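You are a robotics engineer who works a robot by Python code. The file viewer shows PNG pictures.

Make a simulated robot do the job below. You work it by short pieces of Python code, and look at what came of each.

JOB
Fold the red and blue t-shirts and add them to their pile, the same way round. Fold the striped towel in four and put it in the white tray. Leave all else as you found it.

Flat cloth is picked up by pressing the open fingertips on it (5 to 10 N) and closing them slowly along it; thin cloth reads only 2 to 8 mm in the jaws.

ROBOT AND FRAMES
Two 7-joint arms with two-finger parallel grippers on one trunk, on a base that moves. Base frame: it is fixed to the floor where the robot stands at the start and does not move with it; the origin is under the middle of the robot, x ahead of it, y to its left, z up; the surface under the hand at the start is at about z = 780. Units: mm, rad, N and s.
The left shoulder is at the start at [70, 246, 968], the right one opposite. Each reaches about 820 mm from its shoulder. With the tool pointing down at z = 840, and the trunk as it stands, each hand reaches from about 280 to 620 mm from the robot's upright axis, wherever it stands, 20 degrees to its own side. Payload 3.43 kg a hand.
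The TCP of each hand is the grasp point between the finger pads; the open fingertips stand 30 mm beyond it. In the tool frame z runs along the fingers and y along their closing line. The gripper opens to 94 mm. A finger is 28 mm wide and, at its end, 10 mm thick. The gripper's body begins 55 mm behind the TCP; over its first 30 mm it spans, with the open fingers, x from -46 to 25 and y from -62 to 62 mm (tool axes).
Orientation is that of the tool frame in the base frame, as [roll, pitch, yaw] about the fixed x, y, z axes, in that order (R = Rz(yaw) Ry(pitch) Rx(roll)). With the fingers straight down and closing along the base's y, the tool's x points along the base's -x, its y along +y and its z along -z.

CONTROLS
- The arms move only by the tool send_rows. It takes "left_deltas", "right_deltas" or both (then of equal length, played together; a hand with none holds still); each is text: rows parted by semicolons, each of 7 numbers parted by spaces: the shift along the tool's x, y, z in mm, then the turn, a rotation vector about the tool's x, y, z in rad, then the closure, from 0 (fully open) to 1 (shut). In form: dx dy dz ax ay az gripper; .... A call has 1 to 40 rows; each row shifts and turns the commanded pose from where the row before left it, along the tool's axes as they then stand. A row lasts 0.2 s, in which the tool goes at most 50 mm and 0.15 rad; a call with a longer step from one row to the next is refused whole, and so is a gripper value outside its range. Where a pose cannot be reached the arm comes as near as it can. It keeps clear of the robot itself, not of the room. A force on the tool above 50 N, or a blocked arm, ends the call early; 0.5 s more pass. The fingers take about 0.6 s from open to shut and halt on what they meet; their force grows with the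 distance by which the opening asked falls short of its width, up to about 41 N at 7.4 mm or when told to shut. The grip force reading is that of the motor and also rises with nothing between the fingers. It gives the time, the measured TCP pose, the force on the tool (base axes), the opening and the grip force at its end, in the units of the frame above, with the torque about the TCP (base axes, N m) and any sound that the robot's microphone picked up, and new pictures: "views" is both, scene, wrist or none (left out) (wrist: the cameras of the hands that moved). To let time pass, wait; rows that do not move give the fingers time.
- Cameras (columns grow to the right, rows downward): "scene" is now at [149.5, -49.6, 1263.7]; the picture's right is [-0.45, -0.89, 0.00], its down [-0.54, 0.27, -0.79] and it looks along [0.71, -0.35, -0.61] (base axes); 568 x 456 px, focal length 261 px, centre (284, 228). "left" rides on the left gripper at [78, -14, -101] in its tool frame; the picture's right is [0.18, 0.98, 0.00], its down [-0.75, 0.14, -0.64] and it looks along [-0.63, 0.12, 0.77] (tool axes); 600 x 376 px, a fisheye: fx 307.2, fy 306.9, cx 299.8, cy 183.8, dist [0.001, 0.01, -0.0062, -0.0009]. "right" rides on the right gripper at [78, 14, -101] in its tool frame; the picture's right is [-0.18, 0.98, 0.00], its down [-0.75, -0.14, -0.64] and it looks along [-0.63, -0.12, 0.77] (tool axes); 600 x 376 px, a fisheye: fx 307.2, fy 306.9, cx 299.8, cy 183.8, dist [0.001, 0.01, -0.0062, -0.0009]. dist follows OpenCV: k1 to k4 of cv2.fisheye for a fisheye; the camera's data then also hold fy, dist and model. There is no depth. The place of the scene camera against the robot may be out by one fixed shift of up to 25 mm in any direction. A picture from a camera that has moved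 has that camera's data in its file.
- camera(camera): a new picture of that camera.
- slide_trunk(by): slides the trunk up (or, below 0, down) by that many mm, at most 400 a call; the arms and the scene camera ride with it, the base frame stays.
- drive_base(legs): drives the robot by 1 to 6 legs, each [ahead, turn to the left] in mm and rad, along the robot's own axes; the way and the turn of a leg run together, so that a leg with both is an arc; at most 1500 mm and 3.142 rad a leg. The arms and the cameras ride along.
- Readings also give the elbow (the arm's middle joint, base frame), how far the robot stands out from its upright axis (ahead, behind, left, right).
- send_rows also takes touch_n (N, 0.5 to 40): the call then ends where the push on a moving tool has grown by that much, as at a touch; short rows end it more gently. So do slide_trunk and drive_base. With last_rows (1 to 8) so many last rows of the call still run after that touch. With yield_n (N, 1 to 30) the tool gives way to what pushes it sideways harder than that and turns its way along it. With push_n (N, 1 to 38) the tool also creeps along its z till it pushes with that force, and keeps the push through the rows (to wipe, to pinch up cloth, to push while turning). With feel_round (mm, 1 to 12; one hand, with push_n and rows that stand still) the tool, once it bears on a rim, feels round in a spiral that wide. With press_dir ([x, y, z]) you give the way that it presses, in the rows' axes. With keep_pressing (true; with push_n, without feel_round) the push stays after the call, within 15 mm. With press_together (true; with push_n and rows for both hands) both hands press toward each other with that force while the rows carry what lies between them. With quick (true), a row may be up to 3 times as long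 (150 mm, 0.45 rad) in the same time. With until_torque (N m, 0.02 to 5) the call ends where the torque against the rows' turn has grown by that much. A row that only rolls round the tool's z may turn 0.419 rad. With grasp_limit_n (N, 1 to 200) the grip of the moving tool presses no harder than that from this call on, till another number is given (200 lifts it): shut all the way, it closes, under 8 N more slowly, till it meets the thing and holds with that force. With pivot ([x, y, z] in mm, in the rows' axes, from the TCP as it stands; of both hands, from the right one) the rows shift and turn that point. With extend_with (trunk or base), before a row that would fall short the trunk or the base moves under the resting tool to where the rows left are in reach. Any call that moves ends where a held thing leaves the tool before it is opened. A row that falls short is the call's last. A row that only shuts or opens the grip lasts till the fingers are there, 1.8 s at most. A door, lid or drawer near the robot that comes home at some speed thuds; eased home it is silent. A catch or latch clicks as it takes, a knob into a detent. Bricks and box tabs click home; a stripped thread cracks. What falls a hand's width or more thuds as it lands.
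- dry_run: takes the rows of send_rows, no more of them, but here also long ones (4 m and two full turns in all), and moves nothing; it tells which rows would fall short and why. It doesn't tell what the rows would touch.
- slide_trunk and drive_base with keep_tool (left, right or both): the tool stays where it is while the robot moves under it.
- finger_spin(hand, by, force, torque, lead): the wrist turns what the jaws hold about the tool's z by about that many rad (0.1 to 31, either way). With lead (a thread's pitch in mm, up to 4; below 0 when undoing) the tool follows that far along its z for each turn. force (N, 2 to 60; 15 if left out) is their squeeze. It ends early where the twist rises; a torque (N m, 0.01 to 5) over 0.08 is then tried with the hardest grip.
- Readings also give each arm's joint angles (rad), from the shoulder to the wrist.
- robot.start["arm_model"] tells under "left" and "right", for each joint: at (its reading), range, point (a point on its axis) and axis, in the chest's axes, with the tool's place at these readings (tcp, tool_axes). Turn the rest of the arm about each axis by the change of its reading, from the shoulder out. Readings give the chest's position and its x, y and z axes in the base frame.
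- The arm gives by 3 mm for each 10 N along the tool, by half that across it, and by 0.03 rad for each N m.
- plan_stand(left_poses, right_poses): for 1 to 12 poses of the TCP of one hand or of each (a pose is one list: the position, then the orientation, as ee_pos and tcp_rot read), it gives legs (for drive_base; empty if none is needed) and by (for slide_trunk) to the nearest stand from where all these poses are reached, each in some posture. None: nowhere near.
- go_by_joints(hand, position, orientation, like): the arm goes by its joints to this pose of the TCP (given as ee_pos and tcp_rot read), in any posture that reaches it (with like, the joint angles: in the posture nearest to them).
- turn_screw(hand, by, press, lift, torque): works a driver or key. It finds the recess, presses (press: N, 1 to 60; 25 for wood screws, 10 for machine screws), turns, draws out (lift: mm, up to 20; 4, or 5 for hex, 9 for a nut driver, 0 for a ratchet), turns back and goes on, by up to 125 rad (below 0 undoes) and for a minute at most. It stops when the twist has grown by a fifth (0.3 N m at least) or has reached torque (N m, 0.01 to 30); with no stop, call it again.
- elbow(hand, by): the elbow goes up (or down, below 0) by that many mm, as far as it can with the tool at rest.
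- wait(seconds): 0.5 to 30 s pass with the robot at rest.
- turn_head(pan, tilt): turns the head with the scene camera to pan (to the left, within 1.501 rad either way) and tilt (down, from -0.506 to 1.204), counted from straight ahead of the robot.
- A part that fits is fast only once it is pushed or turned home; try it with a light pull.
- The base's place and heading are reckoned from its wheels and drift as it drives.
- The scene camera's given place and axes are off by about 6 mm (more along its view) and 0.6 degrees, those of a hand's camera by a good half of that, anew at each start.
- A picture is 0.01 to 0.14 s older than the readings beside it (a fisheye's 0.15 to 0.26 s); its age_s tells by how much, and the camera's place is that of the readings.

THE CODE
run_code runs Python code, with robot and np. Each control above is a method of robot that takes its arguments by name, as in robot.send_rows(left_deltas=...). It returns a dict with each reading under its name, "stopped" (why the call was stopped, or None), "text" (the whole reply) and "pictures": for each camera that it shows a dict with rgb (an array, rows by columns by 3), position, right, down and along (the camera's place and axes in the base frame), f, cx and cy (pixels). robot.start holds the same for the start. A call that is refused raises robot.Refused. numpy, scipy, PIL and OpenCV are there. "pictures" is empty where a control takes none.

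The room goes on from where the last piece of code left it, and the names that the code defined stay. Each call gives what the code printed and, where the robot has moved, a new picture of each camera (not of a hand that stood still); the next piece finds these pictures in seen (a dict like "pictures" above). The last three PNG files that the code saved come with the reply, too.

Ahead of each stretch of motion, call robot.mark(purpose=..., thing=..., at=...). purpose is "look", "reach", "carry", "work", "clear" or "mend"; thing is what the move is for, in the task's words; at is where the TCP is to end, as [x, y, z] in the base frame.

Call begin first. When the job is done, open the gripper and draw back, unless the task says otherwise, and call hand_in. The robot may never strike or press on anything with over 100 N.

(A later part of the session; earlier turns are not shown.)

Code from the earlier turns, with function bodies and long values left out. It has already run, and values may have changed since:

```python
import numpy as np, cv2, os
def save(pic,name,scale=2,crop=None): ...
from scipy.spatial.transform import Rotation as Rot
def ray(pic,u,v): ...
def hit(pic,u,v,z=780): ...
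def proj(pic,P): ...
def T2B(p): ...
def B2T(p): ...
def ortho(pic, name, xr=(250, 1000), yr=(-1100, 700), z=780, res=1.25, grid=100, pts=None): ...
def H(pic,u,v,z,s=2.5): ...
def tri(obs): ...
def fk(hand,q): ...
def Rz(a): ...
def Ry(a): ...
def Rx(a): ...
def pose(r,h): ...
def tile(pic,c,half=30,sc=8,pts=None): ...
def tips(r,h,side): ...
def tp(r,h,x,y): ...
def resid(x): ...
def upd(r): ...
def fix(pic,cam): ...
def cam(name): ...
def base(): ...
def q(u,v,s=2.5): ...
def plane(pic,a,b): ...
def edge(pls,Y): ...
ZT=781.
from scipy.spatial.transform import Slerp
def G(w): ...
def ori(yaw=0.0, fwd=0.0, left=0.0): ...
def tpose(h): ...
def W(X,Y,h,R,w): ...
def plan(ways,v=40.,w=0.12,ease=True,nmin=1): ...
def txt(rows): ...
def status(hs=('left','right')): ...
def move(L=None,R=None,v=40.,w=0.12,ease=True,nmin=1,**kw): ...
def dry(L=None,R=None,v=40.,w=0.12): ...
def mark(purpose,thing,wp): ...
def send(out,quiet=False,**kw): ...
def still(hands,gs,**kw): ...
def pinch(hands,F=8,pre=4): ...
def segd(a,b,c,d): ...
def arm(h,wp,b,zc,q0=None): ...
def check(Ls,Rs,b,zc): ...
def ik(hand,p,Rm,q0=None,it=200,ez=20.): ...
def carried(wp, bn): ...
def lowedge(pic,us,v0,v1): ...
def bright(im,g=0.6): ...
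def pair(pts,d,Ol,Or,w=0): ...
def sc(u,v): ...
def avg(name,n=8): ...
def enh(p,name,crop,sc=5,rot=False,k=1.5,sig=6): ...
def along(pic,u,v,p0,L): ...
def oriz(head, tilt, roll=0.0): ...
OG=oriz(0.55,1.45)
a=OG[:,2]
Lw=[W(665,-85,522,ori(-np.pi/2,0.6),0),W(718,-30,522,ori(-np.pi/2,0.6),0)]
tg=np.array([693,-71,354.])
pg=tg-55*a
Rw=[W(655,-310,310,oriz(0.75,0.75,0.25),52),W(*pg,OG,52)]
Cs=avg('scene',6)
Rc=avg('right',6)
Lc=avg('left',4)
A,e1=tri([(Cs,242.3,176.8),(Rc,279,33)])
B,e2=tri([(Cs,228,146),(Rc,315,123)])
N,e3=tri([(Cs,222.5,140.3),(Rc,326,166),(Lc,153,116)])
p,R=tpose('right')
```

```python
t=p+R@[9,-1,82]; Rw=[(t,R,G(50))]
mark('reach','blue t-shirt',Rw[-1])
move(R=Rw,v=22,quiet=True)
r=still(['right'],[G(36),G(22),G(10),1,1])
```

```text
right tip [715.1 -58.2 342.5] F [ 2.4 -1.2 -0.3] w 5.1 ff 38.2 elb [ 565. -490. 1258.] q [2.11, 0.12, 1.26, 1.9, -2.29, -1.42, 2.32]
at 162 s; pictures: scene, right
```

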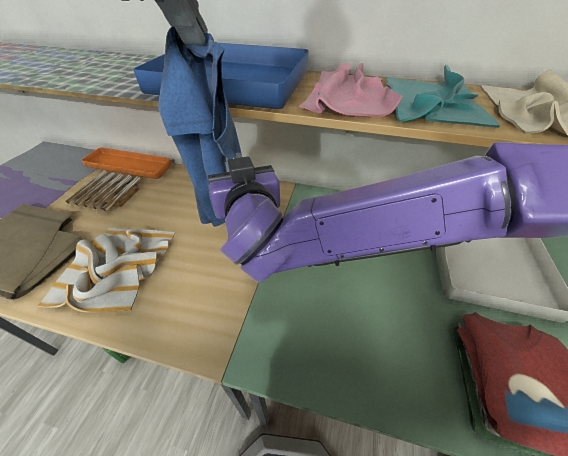

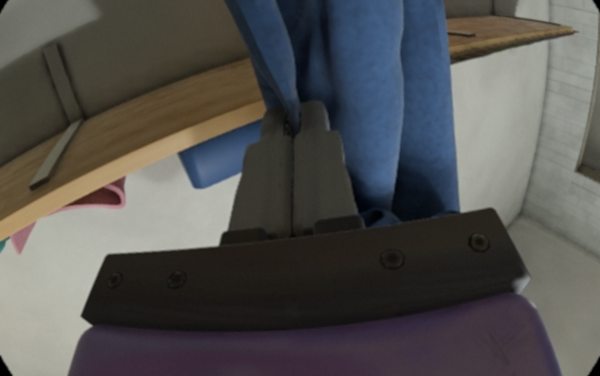

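```python
OLs=ori(-np.pi/2,0.6); ORs=ori(np.pi/2,0.6)
sl=Slerp([0,1],Rot.from_matrix([tpose('right')[1],ORs]))
Lp=np.array([[685,-70,510],[645,-115,490],[610,-150,470]]); rel=np.array([[-30,-110,-138],[-18,-172,-65],[0,-196,0]])
Lw=[W(*p,OLs,0) for p in Lp]; Rw=[W(*(p+d),sl(t).as_matrix(),0) for p,d,t in zip(Lp,rel,(0.36,0.7,1))]
dry(Lw,Rw,v=30); check(Lw,Rw,base(),1118)
```

```text
15 every row is in reach
err 0 0 gap 129 (3, 3) vise 112 j4 1.58 2.24 j7 0.5 1.44 elb [ 456.  124. 1219.] [ 596. -582. 1138.]
err 0 0 gap 109 (3, 3) vise 114 j4 1.75 2.16 j7 0.71 1.54 elb [ 456.  122. 1223.] [ 592. -592. 1160.]
err 0 0 gap 92 (2, 2) vise 120 j4 1.88 1.95 j7 0.89 1.19 elb [ 460.  115. 1227.] [ 532. -637. 1270.]
at 165 s; pictures: scene
```

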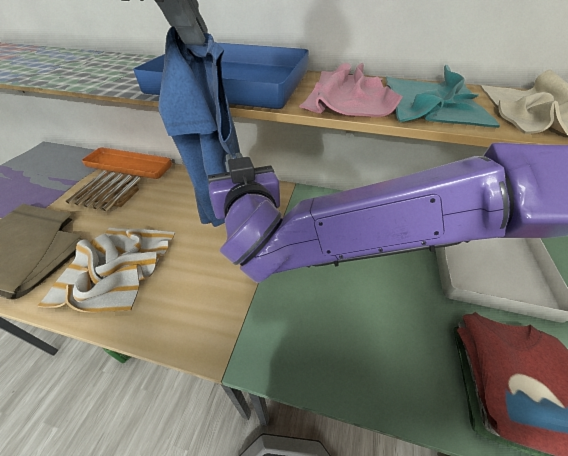

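```python
mark('work','blue t-shirt',Rw[-1])
r=move(Lw,Rw,v=30)
Cs=avg('scene',4); enh(Cs,'t2.png',(130,40,530,400),3,k=0.8)
```

```text
left tip [ 610.2 -149.5  470.1] F [ 0.8 -1.7  0. ] w 3.0 ff 40.8 elb [ 350.  135. 1320.] q [2.54, 0.65, 1.54, 1.87, -0.57, -1.94, 0.15]
right tip [ 609.1 -345.8  468.7] F [-0.3  0.1 -1.9] w 5.3 ff 41.1 elb [ 442. -665. 1336.] q [2.72, 0.68, 1.43, 1.95, -0.41, -2.09, 0.52]
at 168 s; pictures: scene, right, left, t2.png
```

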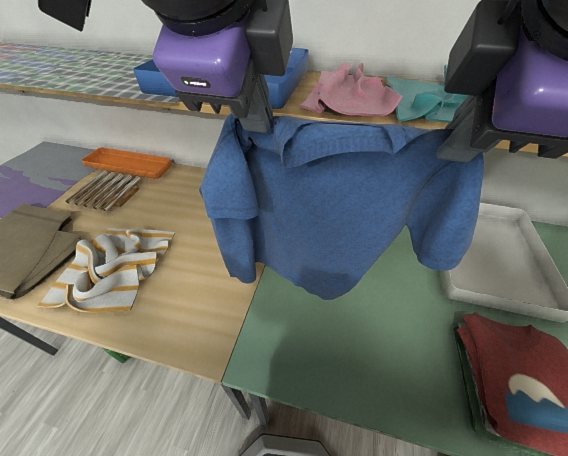

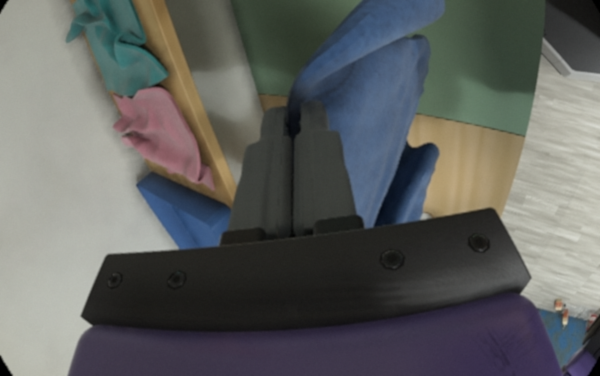

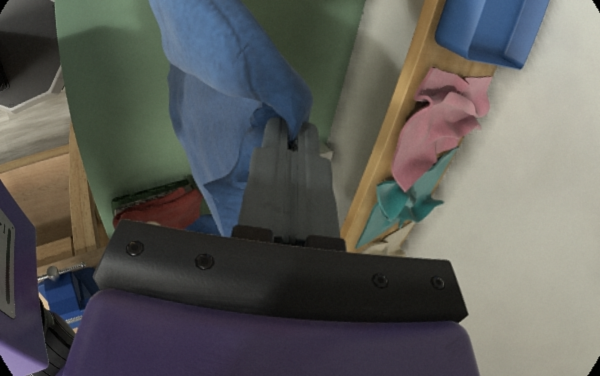

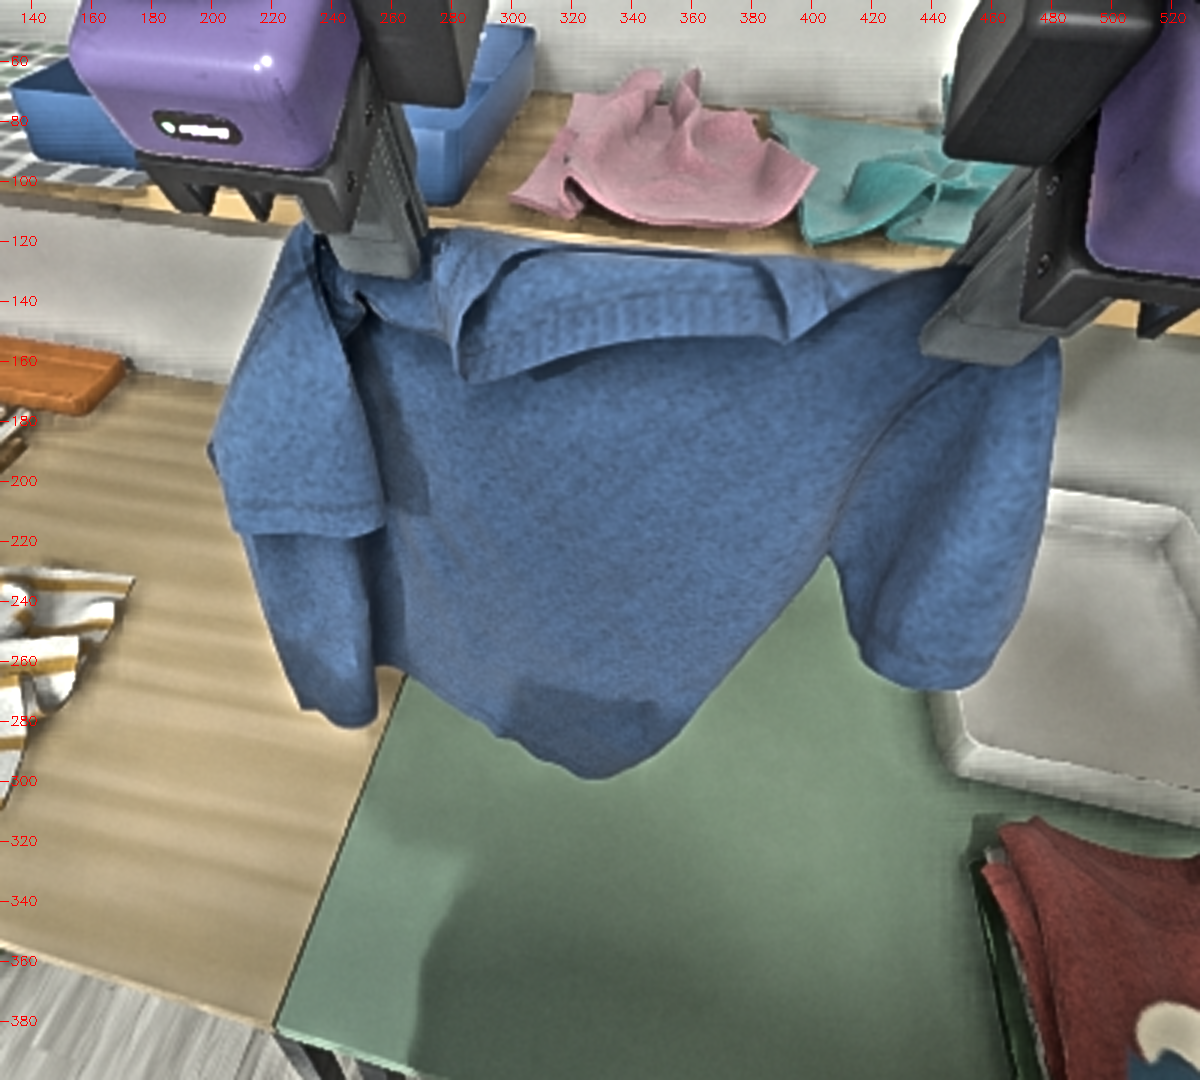

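```python
def pair2(pts,d,w=0):
    Ls=[];Rs=[]
    for X,Y,h,ps,tl in pts:
        e=Rz(ps)@[0,d/2,0]
        Ls.append(W(X+e[0],Y+e[1],h,Rz(ps)@ori(-np.pi/2,tl),w)); Rs.append(W(X-e[0],Y-e[1],h,Rz(ps)@ori(np.pi/2,tl),w))
    return Ls,Rs
Lw,Rw=pair2([(615,-350,460,-0.7,0.7),(625,-455,435,-1.42,0.85)],198)
L2,R2=pair2([(625,-400,385,-1.45,0.75),(625,-290,270,-1.5,0.5),(628,-180,150,-1.53,0.25),(640,-90,45,-1.55,0.05),(645,-65,14,-1.55,0.0)],198)
dry(Lw,Rw); dry(Lw+L2,Rw+R2,v=48); check(Lw+L2,Rw+R2,base(),1118)
```

```text
14 right hand would fall short: row 9, 10, 11, 12 (row 9: joint 1, 6 at its end (1 is at the shoulder); short by 5.0 mm and 0.052 rad; the last pose is in reach with the trunk moved by 50.0 mm; with extend_with the robot looks for a place from which the rows are in reach)
28 right hand would fall short: row 10, 11, 12, 13, 14, 20, 21, 22, 23, 24, 25 (row 10: joint 1, 6 at its end (1 is at the shoulder); short by 9.0 mm and 0.105 rad; another posture of the arm reaches the last pose; with extend_with the robot looks for a place from which the rows are in reach)
err 0 1 gap 94 (2, 2) vise 120 j4 1.66 2.07 j7 -0.14 1.74 elb [ 523.    9. 1138.] [ 417. -665. 1350.]
err 0 38 gap 67 (1, 2) vise 120 j4 1.02 2.07 j7 -1.33 2.3 elb [ 520.  -96. 1141.] [ 398. -620. 1379.]
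err 0 1 gap 77 (1, 2) vise 120 j4 1.18 2.01 j7 -1.38 2.49 elb [ 526.  -27. 1138.] [ 430. -586. 1377.]
err 0 0 gap 63 (1, 2) vise 120 j4 1.4 1.91 j7 -1.54 2.97 elb [ 509.   64. 1138.] [ 576. -523. 1241.]
err 0 0 gap 44 (1, 2) vise 120 j4 1.51 1.74 j7 -1.75 2.67 elb [ 485.  113. 1138.] [ 595. -458. 1138.]
err 0 0 gap 30 (1, 2) vise 120 j4 1.44 1.47 j7 -1.97 2.22 elb [ 482.  118. 1138.] [ 575. -402. 1138.]
err 0 0 gap 29 (1, 2) vise 120 j4 1.39 1.36 j7 -2.04 2.09 elb [ 485.  112. 1138.] [ 563. -379. 1138.]
at 171 s; pictures: scene
```

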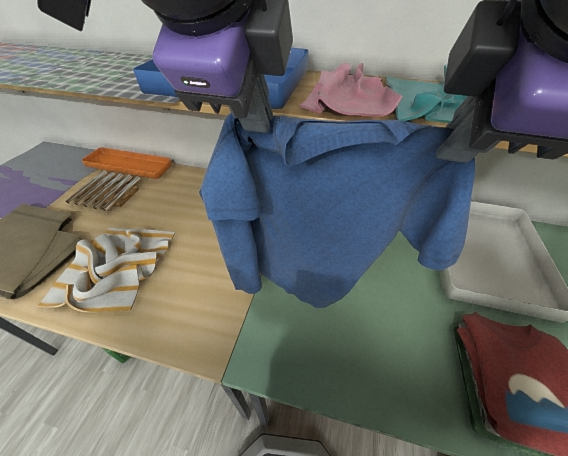

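```python
def pair2(pts,d,w=0):
    Ls=[];Rs=[]
    for X,Y,h,ps,tl,tr in pts:
        e=Rz(ps)@[0,d/2,0]
        Ls.append(W(X+e[0],Y+e[1],h,Rz(ps)@ori(-np.pi/2,tl),w)); Rs.append(W(X-e[0],Y-e[1],h,Rz(ps)@Rx(0.2*min(1,-ps/1.2))@ori(np.pi/2,tr),w))
    return Ls,Rs
Lw,Rw=pair2([(630,-350,455,-0.65,0.7,0.35),(650,-450,432,-1.3,0.8,0.1)],198)
L2,R2=pair2([(645,-398,385,-1.33,0.7,0.1),(630,-290,270,-1.42,0.45,0.1),(625,-180,150,-1.48,0.2,0.05),(632,-90,45,-1.52,0.05,0),(635,-65,14,-1.52,0.0,0)],198)
check(Lw+L2,Rw+R2,base(),1118); dry(Lw+L2,Rw+R2,v=48)
```

```text
err 0 1 gap 108 (2, 3) vise 119 j4 1.64 1.99 j7 -0.14 1.73 elb [ 522.   12. 1138.] [ 468. -700. 1290.]
err 0 0 gap 122 (3, 3) vise 108 j4 0.98 2.08 j7 -1.26 2.31 elb [ 520.  -94. 1148.] [ 446. -746. 1250.]
err 0 0 gap 122 (2, 3) vise 107 j4 1.16 2.18 j7 -1.26 2.61 elb [ 527.  -33. 1138.] [ 511. -708. 1224.]
err 0 0 gap 119 (2, 3) vise 114 j4 1.4 2.24 j7 -1.43 2.97 elb [ 509.   62. 1138.] [ 593. -588. 1155.]
err 0 0 gap 106 (1, 2) vise 120 j4 1.53 2.02 j7 -1.65 2.64 elb [ 485.  113. 1138.] [ 601. -496. 1138.]
err 0 0 gap 75 (1, 2) vise 120 j4 1.48 1.65 j7 -1.92 2.42 elb [ 477.  126. 1138.] [ 577. -407. 1138.]
err 0 0 gap 67 (1, 2) vise 120 j4 1.44 1.5 j7 -1.98 2.33 elb [ 480.  121. 1138.] [ 561. -375. 1138.]
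29 every row is in reach
at 174 s; pictures: scene
```

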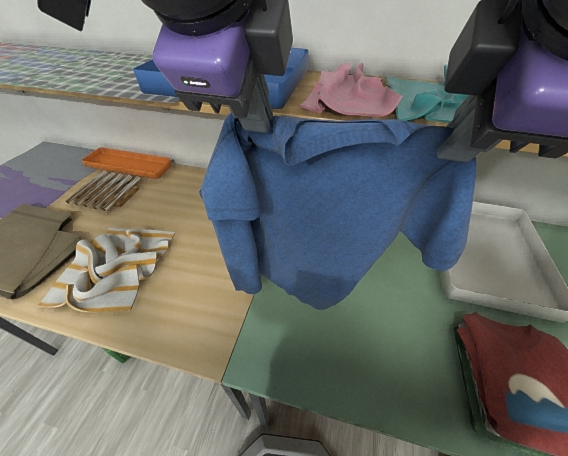

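```python
mark('work','blue t-shirt',R2[-1])
r=move(Lw,Rw,v=30,w=0.1)
Cs=avg('scene',3); enh(Cs,'t2.png',(280,40,568,440),3,k=0.8)
```

```text
left tip [ 745.6 -422.9  432.3] F [-0.2 -1.2  0.2] w 2.8 ff 40.7 elb [ 510.  -46. 1210.] q [1.86, -0.09, 2.0, 0.97, -0.85, -1.54, -1.42]
right tip [ 554.5 -477.2  432. ] F [ 0.6  2.2 -0.7] w 5.3 ff 41.2 elb [ 410. -749. 1272.] q [2.82, 1.06, 1.29, 2.07, 0.17, -2.55, 1.96]
at 178 s; pictures: scene, right, left, t2.png
```

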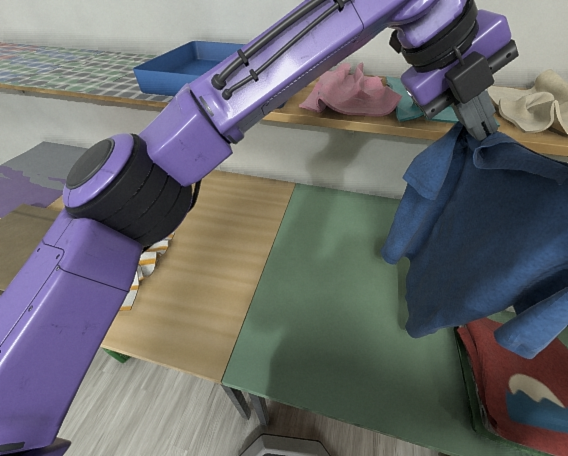

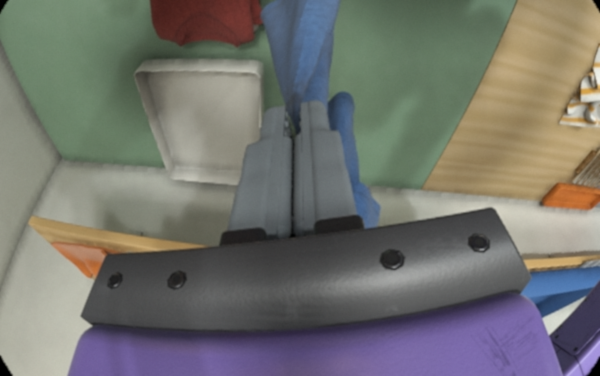

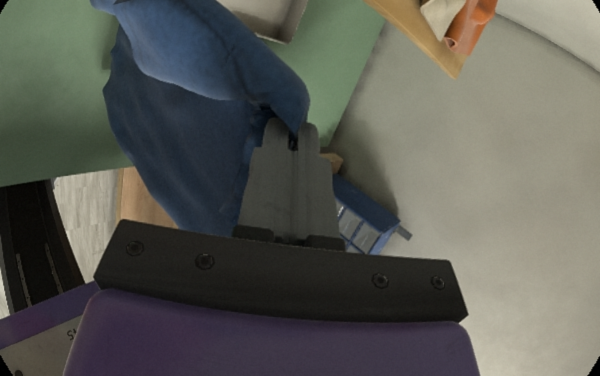

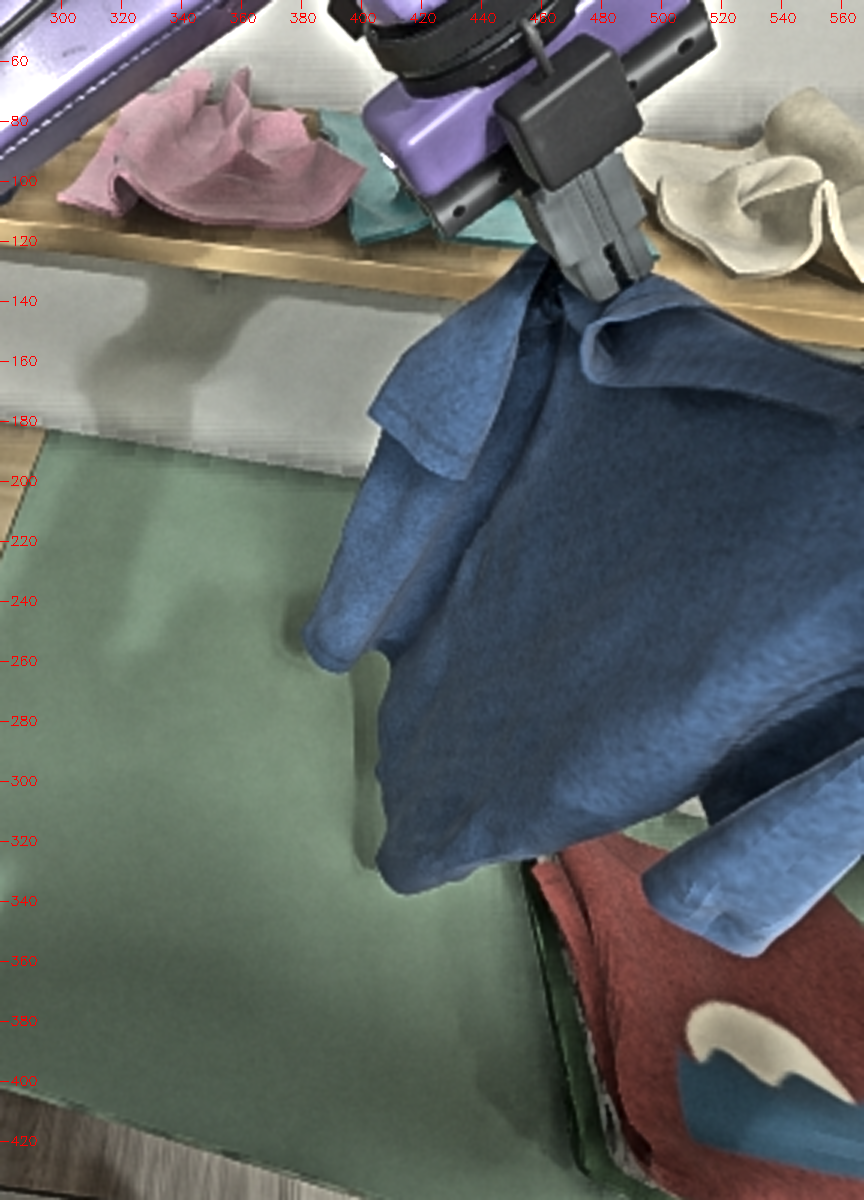

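```python
L2,R2=pair2([(645,-405,395,-1.33,0.7,0.1),(630,-285,280,-1.42,0.45,0.1),(625,-170,160,-1.48,0.2,0.05),(632,-72,55,-1.52,0.05,0),(635,-55,30,-1.52,0.0,0)],198)
dry(L2,R2,v=28)
r=move(L2,R2,v=28)
Cs=avg('scene',3); ortho(Cs,'o0.png',xr=(400,950),yr=(-600,100),res=.6,z=ZT+5,grid=50);
```

```text
23 every row is in reach
left tip [734.7 -51.   28.9] F [-1.  -0.3  0. ] w 2.5 ff 40.7 elb [ 460.  139. 1062.] q [1.34, 0.6, 1.64, 1.44, -1.19, -1.8, -1.84]
right tip [538.7 -60.9  28.7] F [ 0.6  0.1 -0.1] w 5.3 ff 40.8 elb [ 547. -360. 1172.] q [1.83, -0.35, 1.13, 1.47, -1.08, -1.35, 2.27]
at 186 s; pictures: scene, right, left, o0.png
```

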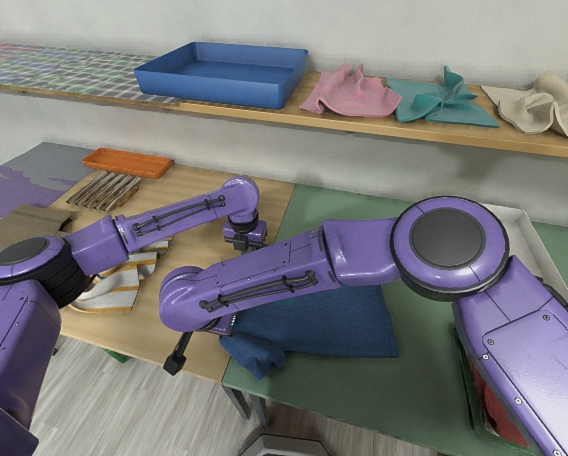

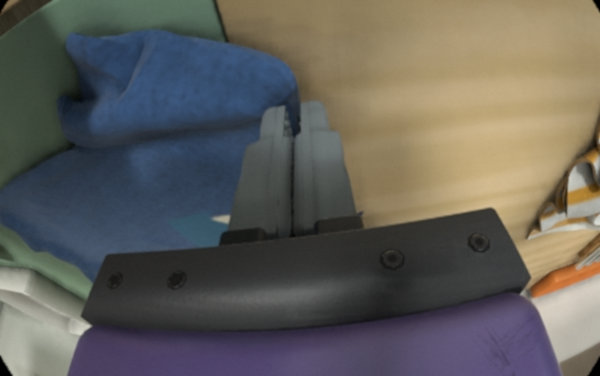

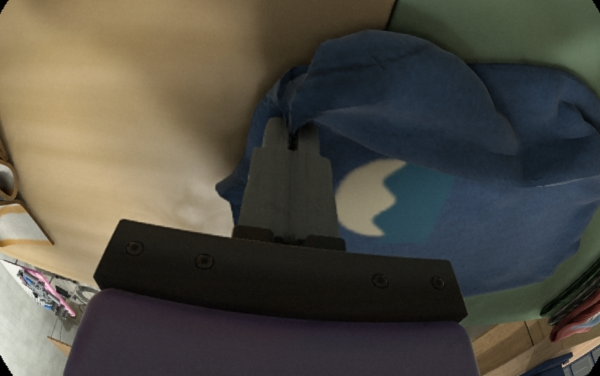

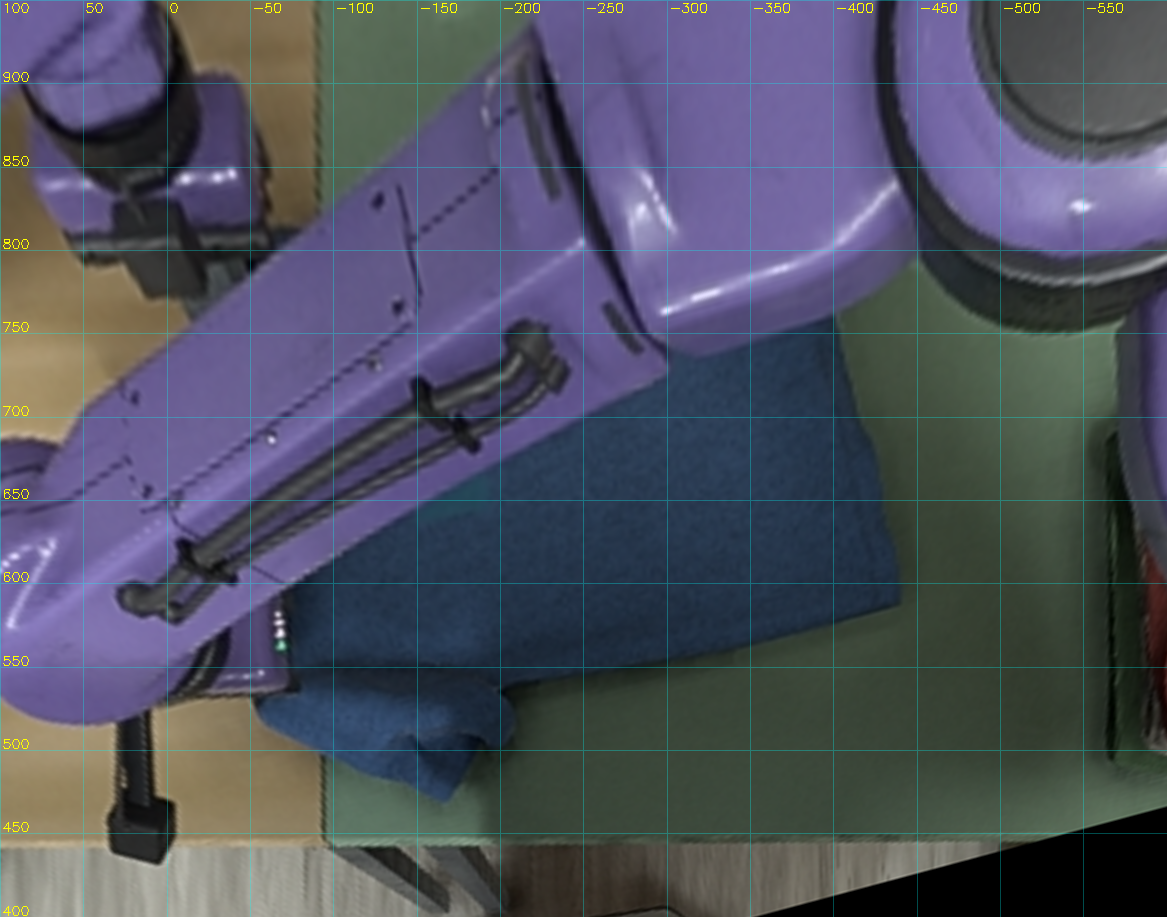

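```python
L2,R2=pair2([(635,-52,13,-1.52,0.0,0)],198)
move(L2,R2,v=12,ease=False,quiet=True)
mark('clear','blue t-shirt',R2[-1])
still(['left','right'],[G(14),G(28)],quiet=True)
L2,R2=pair2([(635,-44,55,-1.52,0.0,0)],198,w=30)
Lw=L2+[W(700,10,110,ori(-2.4),40),W(620,20,130,ori(-np.pi/2+0.2),45)]; Rw=R2+[W(560,-250,125,ori(0.8),40),W(640,-470,130,ori(np.pi/2+0.2),45)]
dry(Lw,Rw)
mark('reach','blue t-shirt',Rw[-1])
r=move(Lw,Rw,v=38,w=0.14)
Cs=avg('scene',6); Lc=avg('left',4); Rc=avg('right',4)
def oenh(pic,name,**kw):
    p=dict(pic); im=p.get('f32',p['rgb'].astype(np.float32)); g=np.log(im.mean(2)+8); d=np.clip(g-cv2.GaussianBlur(g,(0,0),5),-0.3,0.3)
    p['rgb']=np.clip(255*(im/255.)**0.65*np.exp(1.3*d)[...,None],0,255).astype(np.uint8); ortho(p,name,**kw)
oenh(Cs,'o0.png',xr=(400,950),yr=(-550,50),res=.55,z=ZT+5,grid=50);
oenh(Lc,'o1.png',xr=(400,950),yr=(-550,50),res=.55,z=ZT+5,grid=50);
oenh(Rc,'o2.png',xr=(400,950),yr=(-550,50),res=.55,z=ZT+5,grid=50);
```

```text
19 every row is in reach
left tip [619.5  18.7 130.4] F [ 0.   0.  -0.7] w 43.7 ff 0.1 elb [ 356.  225. 1142.] q [1.75, 1.07, 1.41, 1.99, -0.9, -1.86, -0.02]
right tip [ 641.1 -469.7  129.2] F [ 0.   0.4 -0.3] w 44.4 ff 0.0 elb [ 477. -763. 1130.] q [1.7, 1.23, 1.48, 2.22, -0.91, -1.91, -0.01]
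at 201 s; pictures: scene, right, left, o0.png, o1.png, o2.png
```

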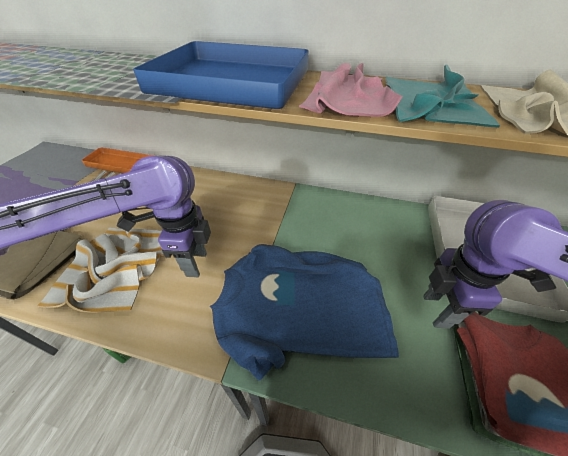

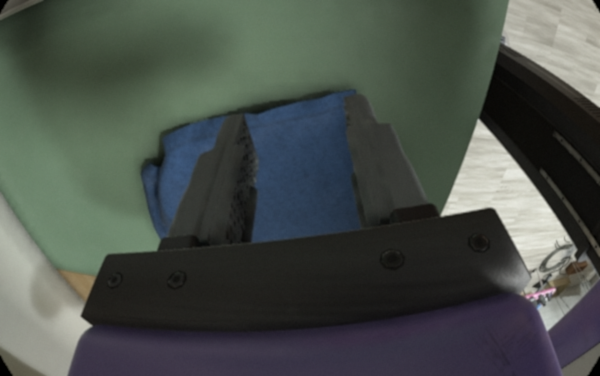

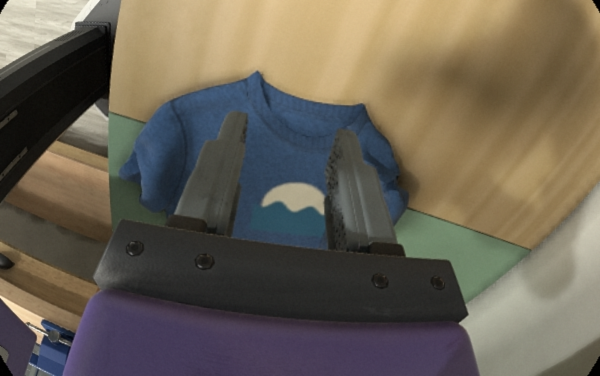

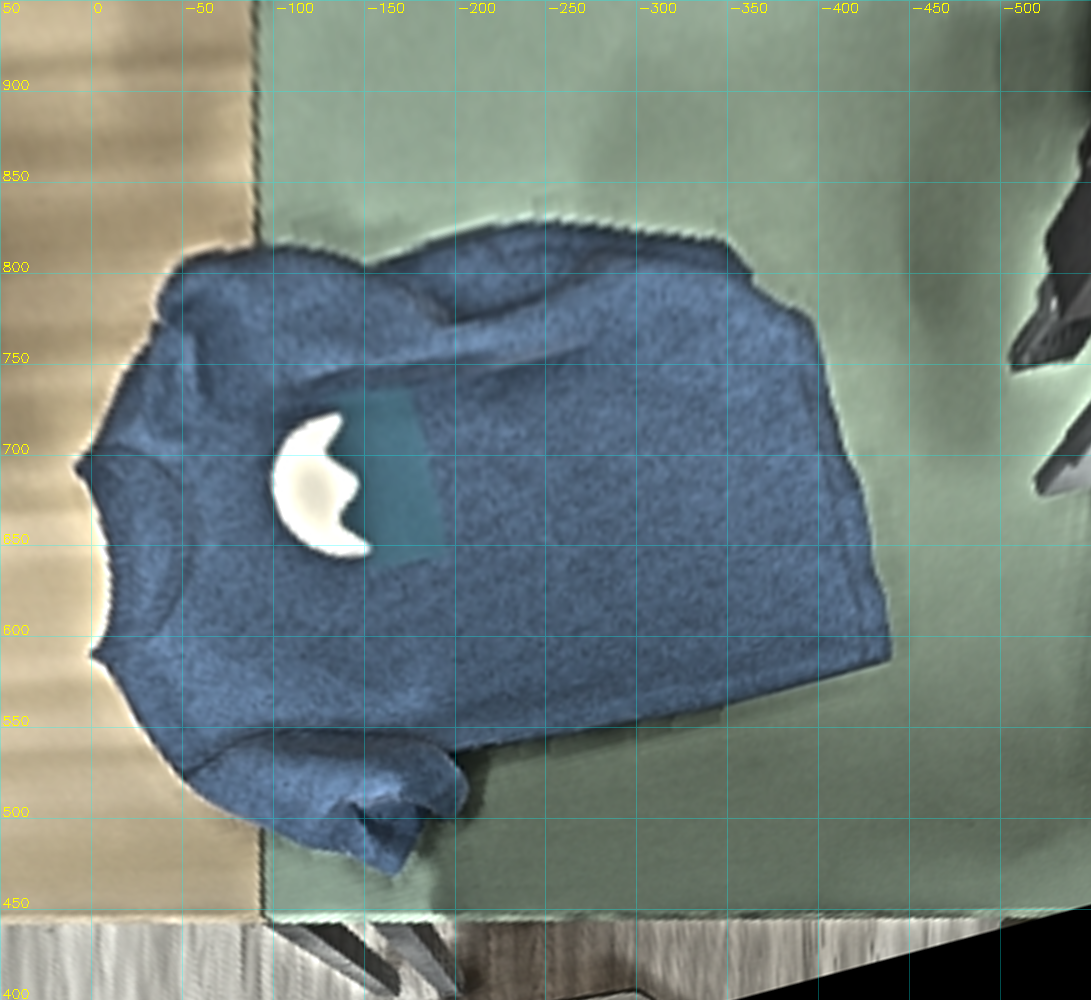

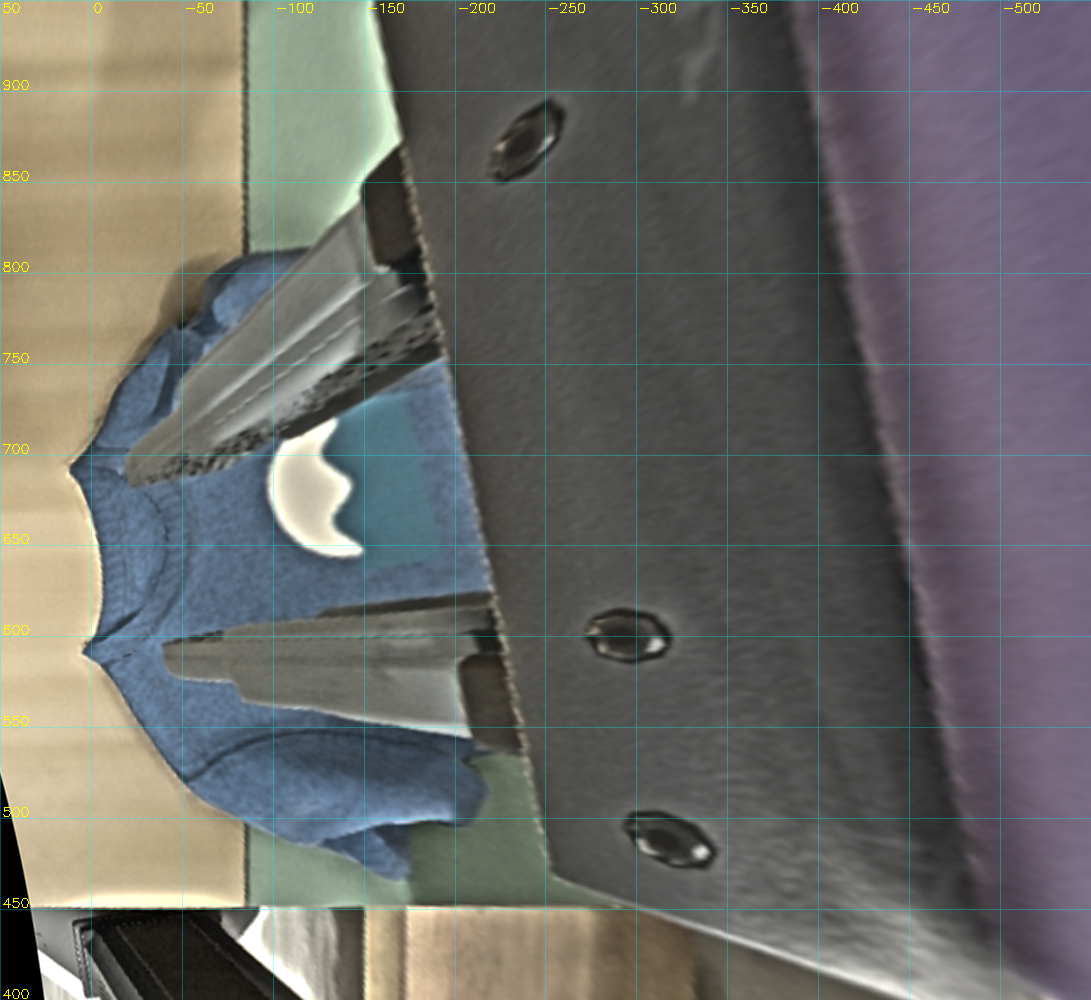

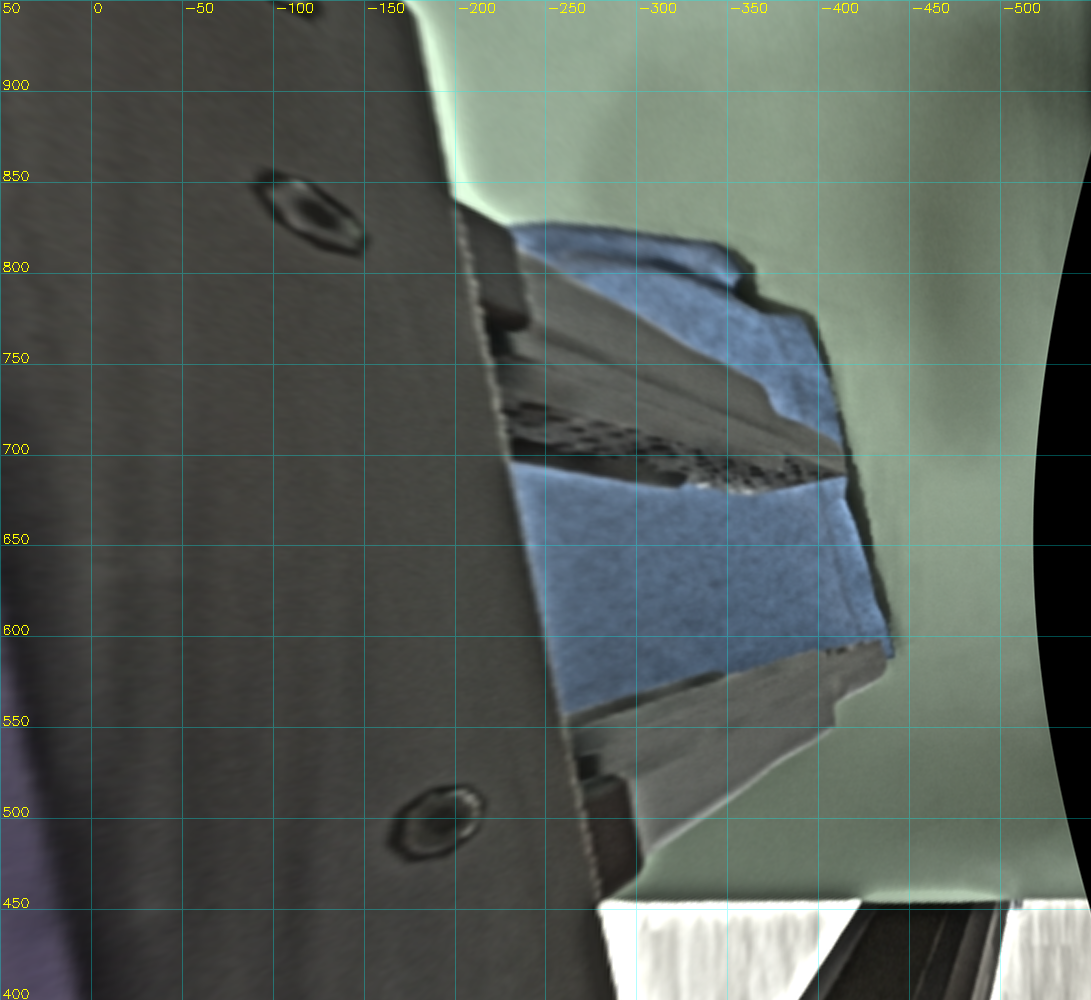

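```python
OL=ori(-np.pi/2+0.22); OR=ori(np.pi/2+0.22)
Lw=[W(568,-41,35,OL,46)]; Rw=[W(659,-403,35,OR,46)]
dry(Lw,Rw)
mark('reach','blue t-shirt',Rw[-1])
r=move(Lw,Rw,v=32)
Lc=avg('left',4); Rc=avg('right',4)
oenh(Lc,'o1.png',xr=(450,750),yr=(-220,50),res=.4,z=ZT+4,grid=50,pts=[(568,-41)]);
oenh(Rc,'o2.png',xr=(540,840),yr=(-500,-230),res=.4,z=ZT+4,grid=50,pts=[(659,-403)]);
```

```text
6 every row is in reach
left tip [568.1 -41.4  34.4] F [-0.8  0.5  0.3] w 46.7 ff 0.0 elb [ 371.  219. 1109.] q [1.56, 1.02, 1.32, 2.18, -1.24, -1.64, 0.16]
right tip [ 658.8 -402.9   35. ] F [-0.3 -0.  -0.3] w 44.4 ff 0.0 elb [ 536. -709. 1096.] q [1.48, 0.95, 1.43, 2.05, -1.21, -1.69, 0.01]
at 203 s; pictures: scene, right, left, o1.png, o2.png
```

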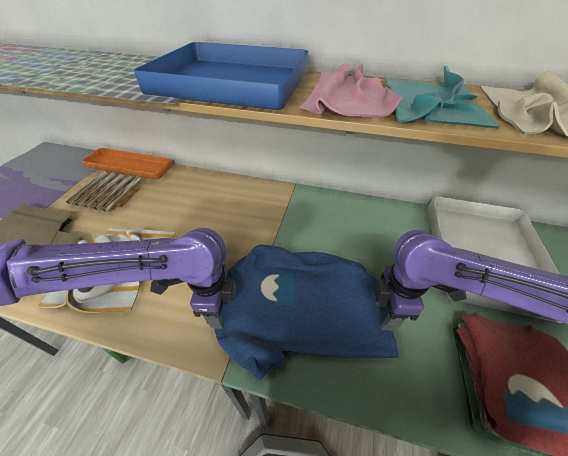

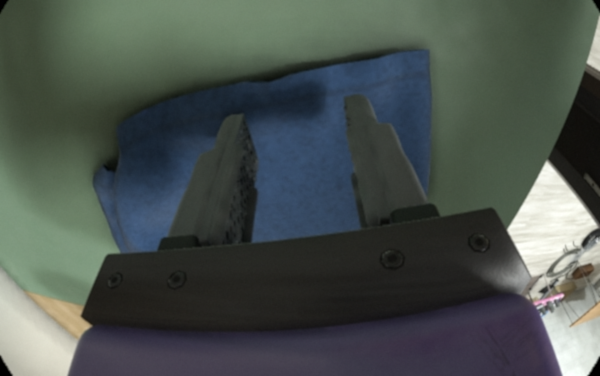

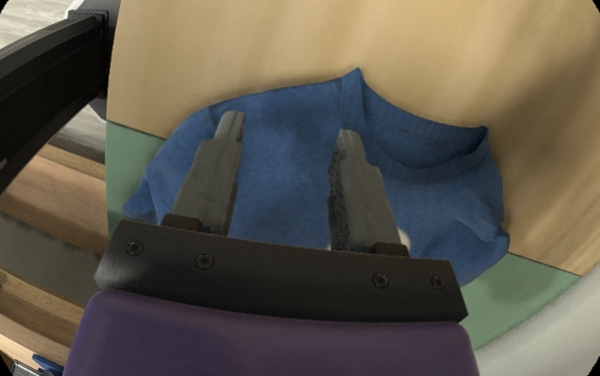

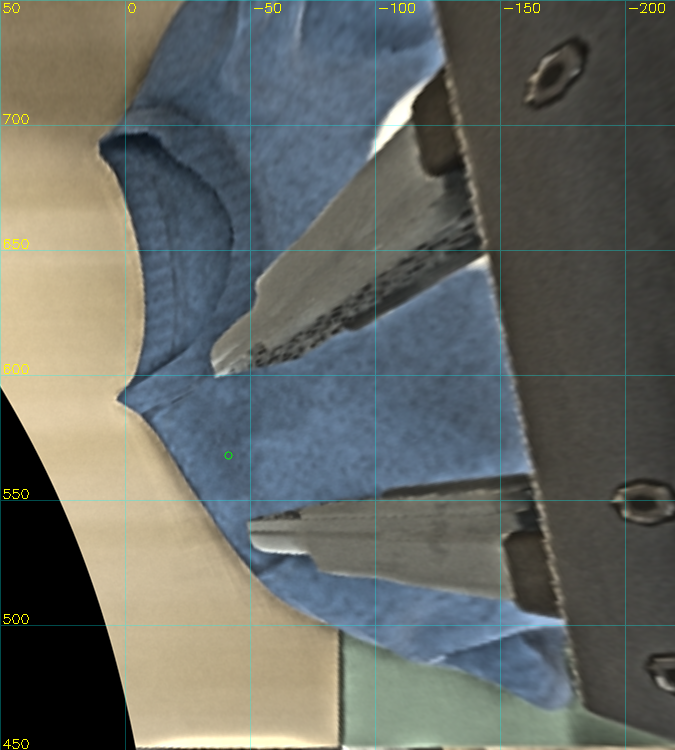

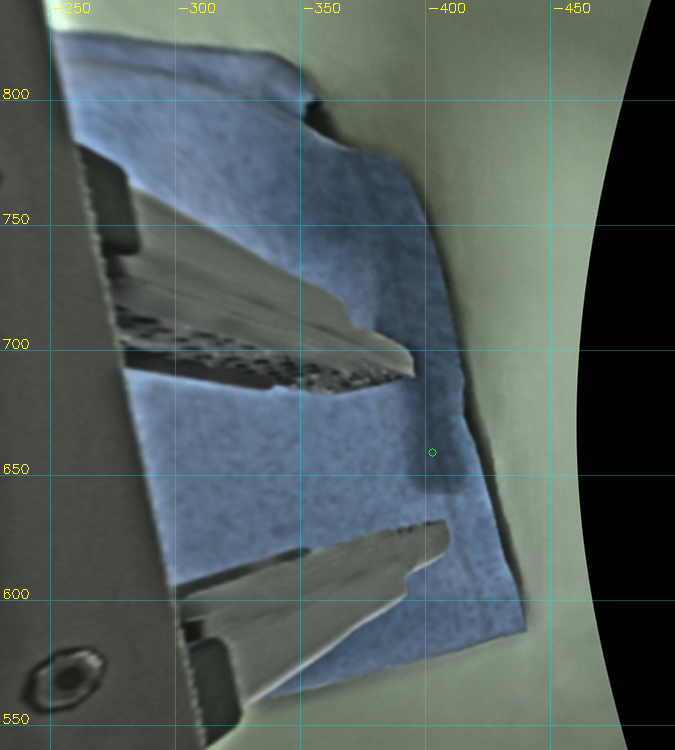

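```python
Lw=[W(567,-44,8,OL,46)]; Rw=[W(658,-398,8,OR,46)]
mark('reach','blue t-shirt',Rw[-1])
move(Lw,Rw,v=14,ease=False,quiet=True)
r=pinch(['left','right'],pre=5)
Lc=cam('left');Rc=cam('right')
save(bright(np.hstack([Lc['rgb'][20:240,160:420],Rc['rgb'][20:240,180:440]])),'t.png',2.8)
```

```text
left tip [567.6 -43.9   1.9] F [-0.1 -1.3  8.1] w 3.9 ff 41.3 elb [ 374.  217. 1096.] q [1.49, 1.0, 1.29, 2.15, -1.35, -1.54, 0.12]
right tip [ 658.5 -398.1    1.6] F [0.5 1.5 7.1] w 6.4 ff 4.4 elb [ 539. -703. 1078.] q [1.39, 0.92, 1.43, 2.01, -1.31, -1.62, -0.02]
at 213 s; pictures: scene, right, left, t.png
```

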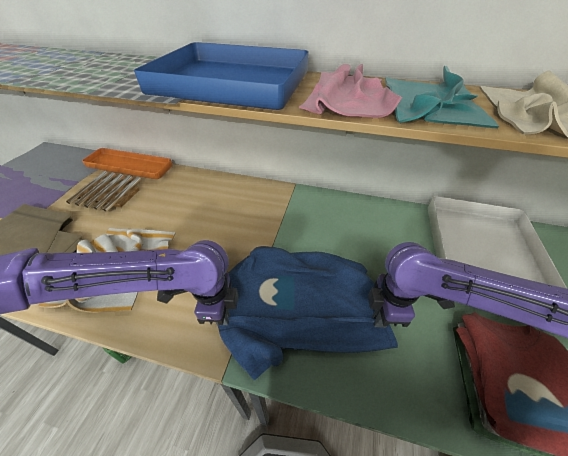

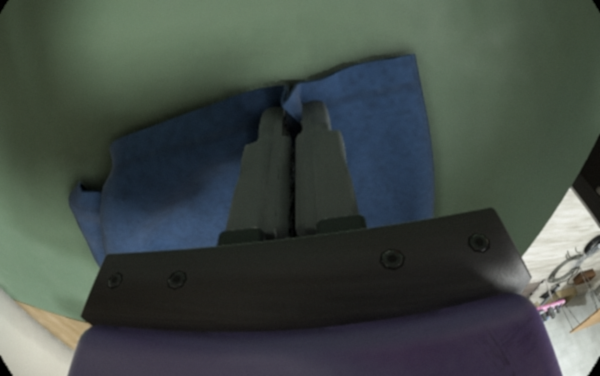

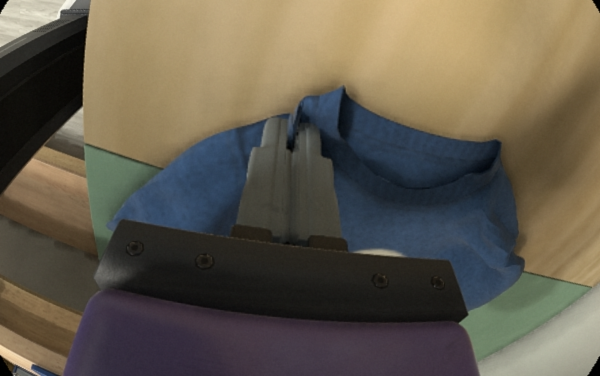

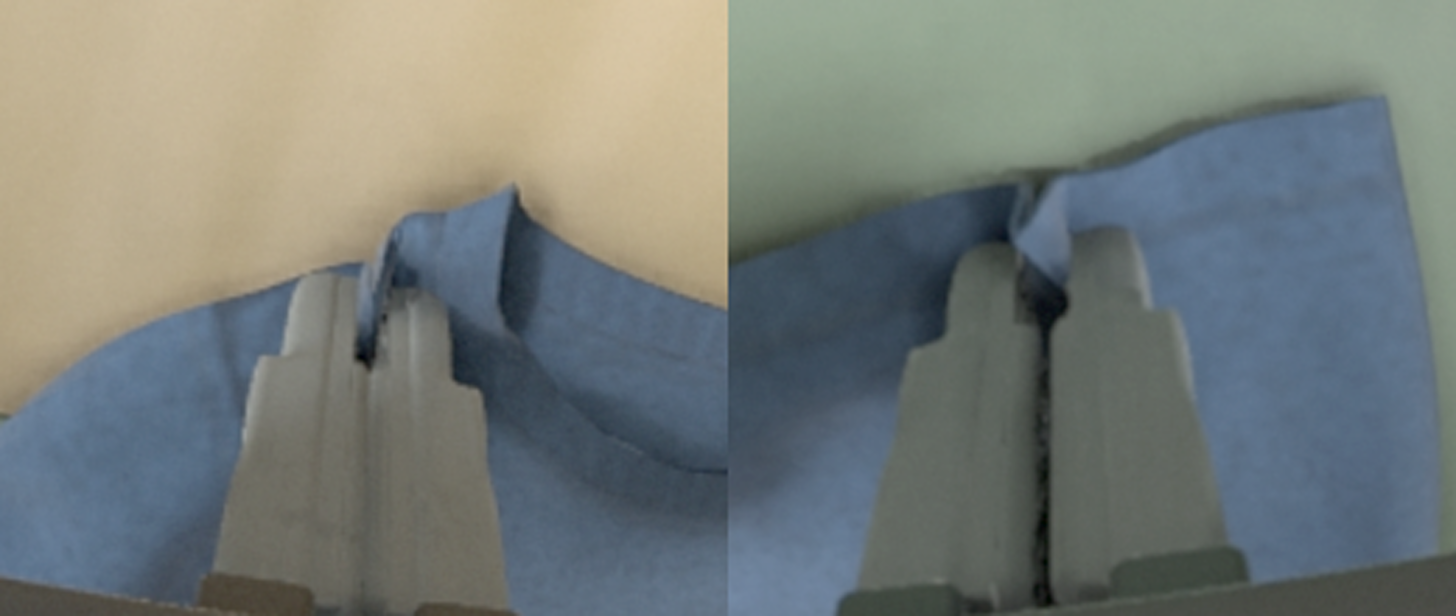

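```python
def line(pts,d,w=0):
    Ls=[];Rs=[]
    for X,Y,h,ps,tl in pts:
        e=Rz(ps)@[0,d/2,0]
        Ls.append(W(X+e[0],Y+e[1],h,Rz(ps)@ori(-np.pi/2,tl),w)); Rs.append(W(X-e[0],Y-e[1],h,Rz(ps)@ori(np.pi/2,tl),w))
    return Ls,Rs
Lw,Rw=line([(605,-228,110,0.22,0),(560,-255,280,0.12,0),(478,-280,385,0.03,-0.05)],368)
L2,R2=line([(470,-282,340,0.02,-0.1),(555,-282,258,0,0),(695,-282,125,0,0),(780,-282,35,0,0),(800,-282,11,0,0)],368)
dry(Lw,Rw,v=32); dry(Lw+L2,Rw+R2,v=48)
```

```text
16 every row is in reach
26 every row is in reach
at 213 s; pictures: scene
```

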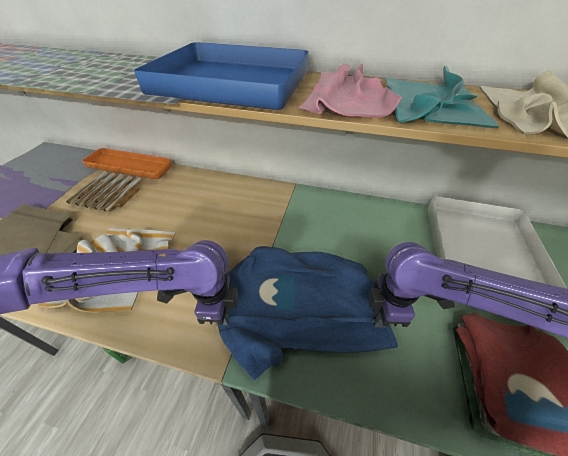

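```python
mark('work','blue t-shirt',Rw[-1])
r=move(Lw,Rw,v=32)
Cs=avg('scene',3); enh(Cs,'t2.png',(100,230,568,456),3,k=0.8)
Lc=cam('left');Rc=cam('right')
save(bright(np.hstack([Lc['rgb'][0:200,180:400],Rc['rgb'][0:200,190:410]])),'t.png',3)
```

```text
left tip [475.3 -98.1 381.6] F [-0.3  0.1 -1.2] w 3.9 ff 41.4 elb [ 333.  182. 1281.] q [2.47, 0.86, 1.5, 2.07, 0.16, -2.33, 0.47]
right tip [ 485.5 -463.9  382.7] F [ 0.3  0.1 -0.6] w 3.9 ff 40.8 elb [ 427. -760. 1244.] q [2.64, 1.14, 1.44, 2.23, 0.4, -2.53, 0.82]
at 217 s; pictures: scene, right, left, t2.png, t.png
```

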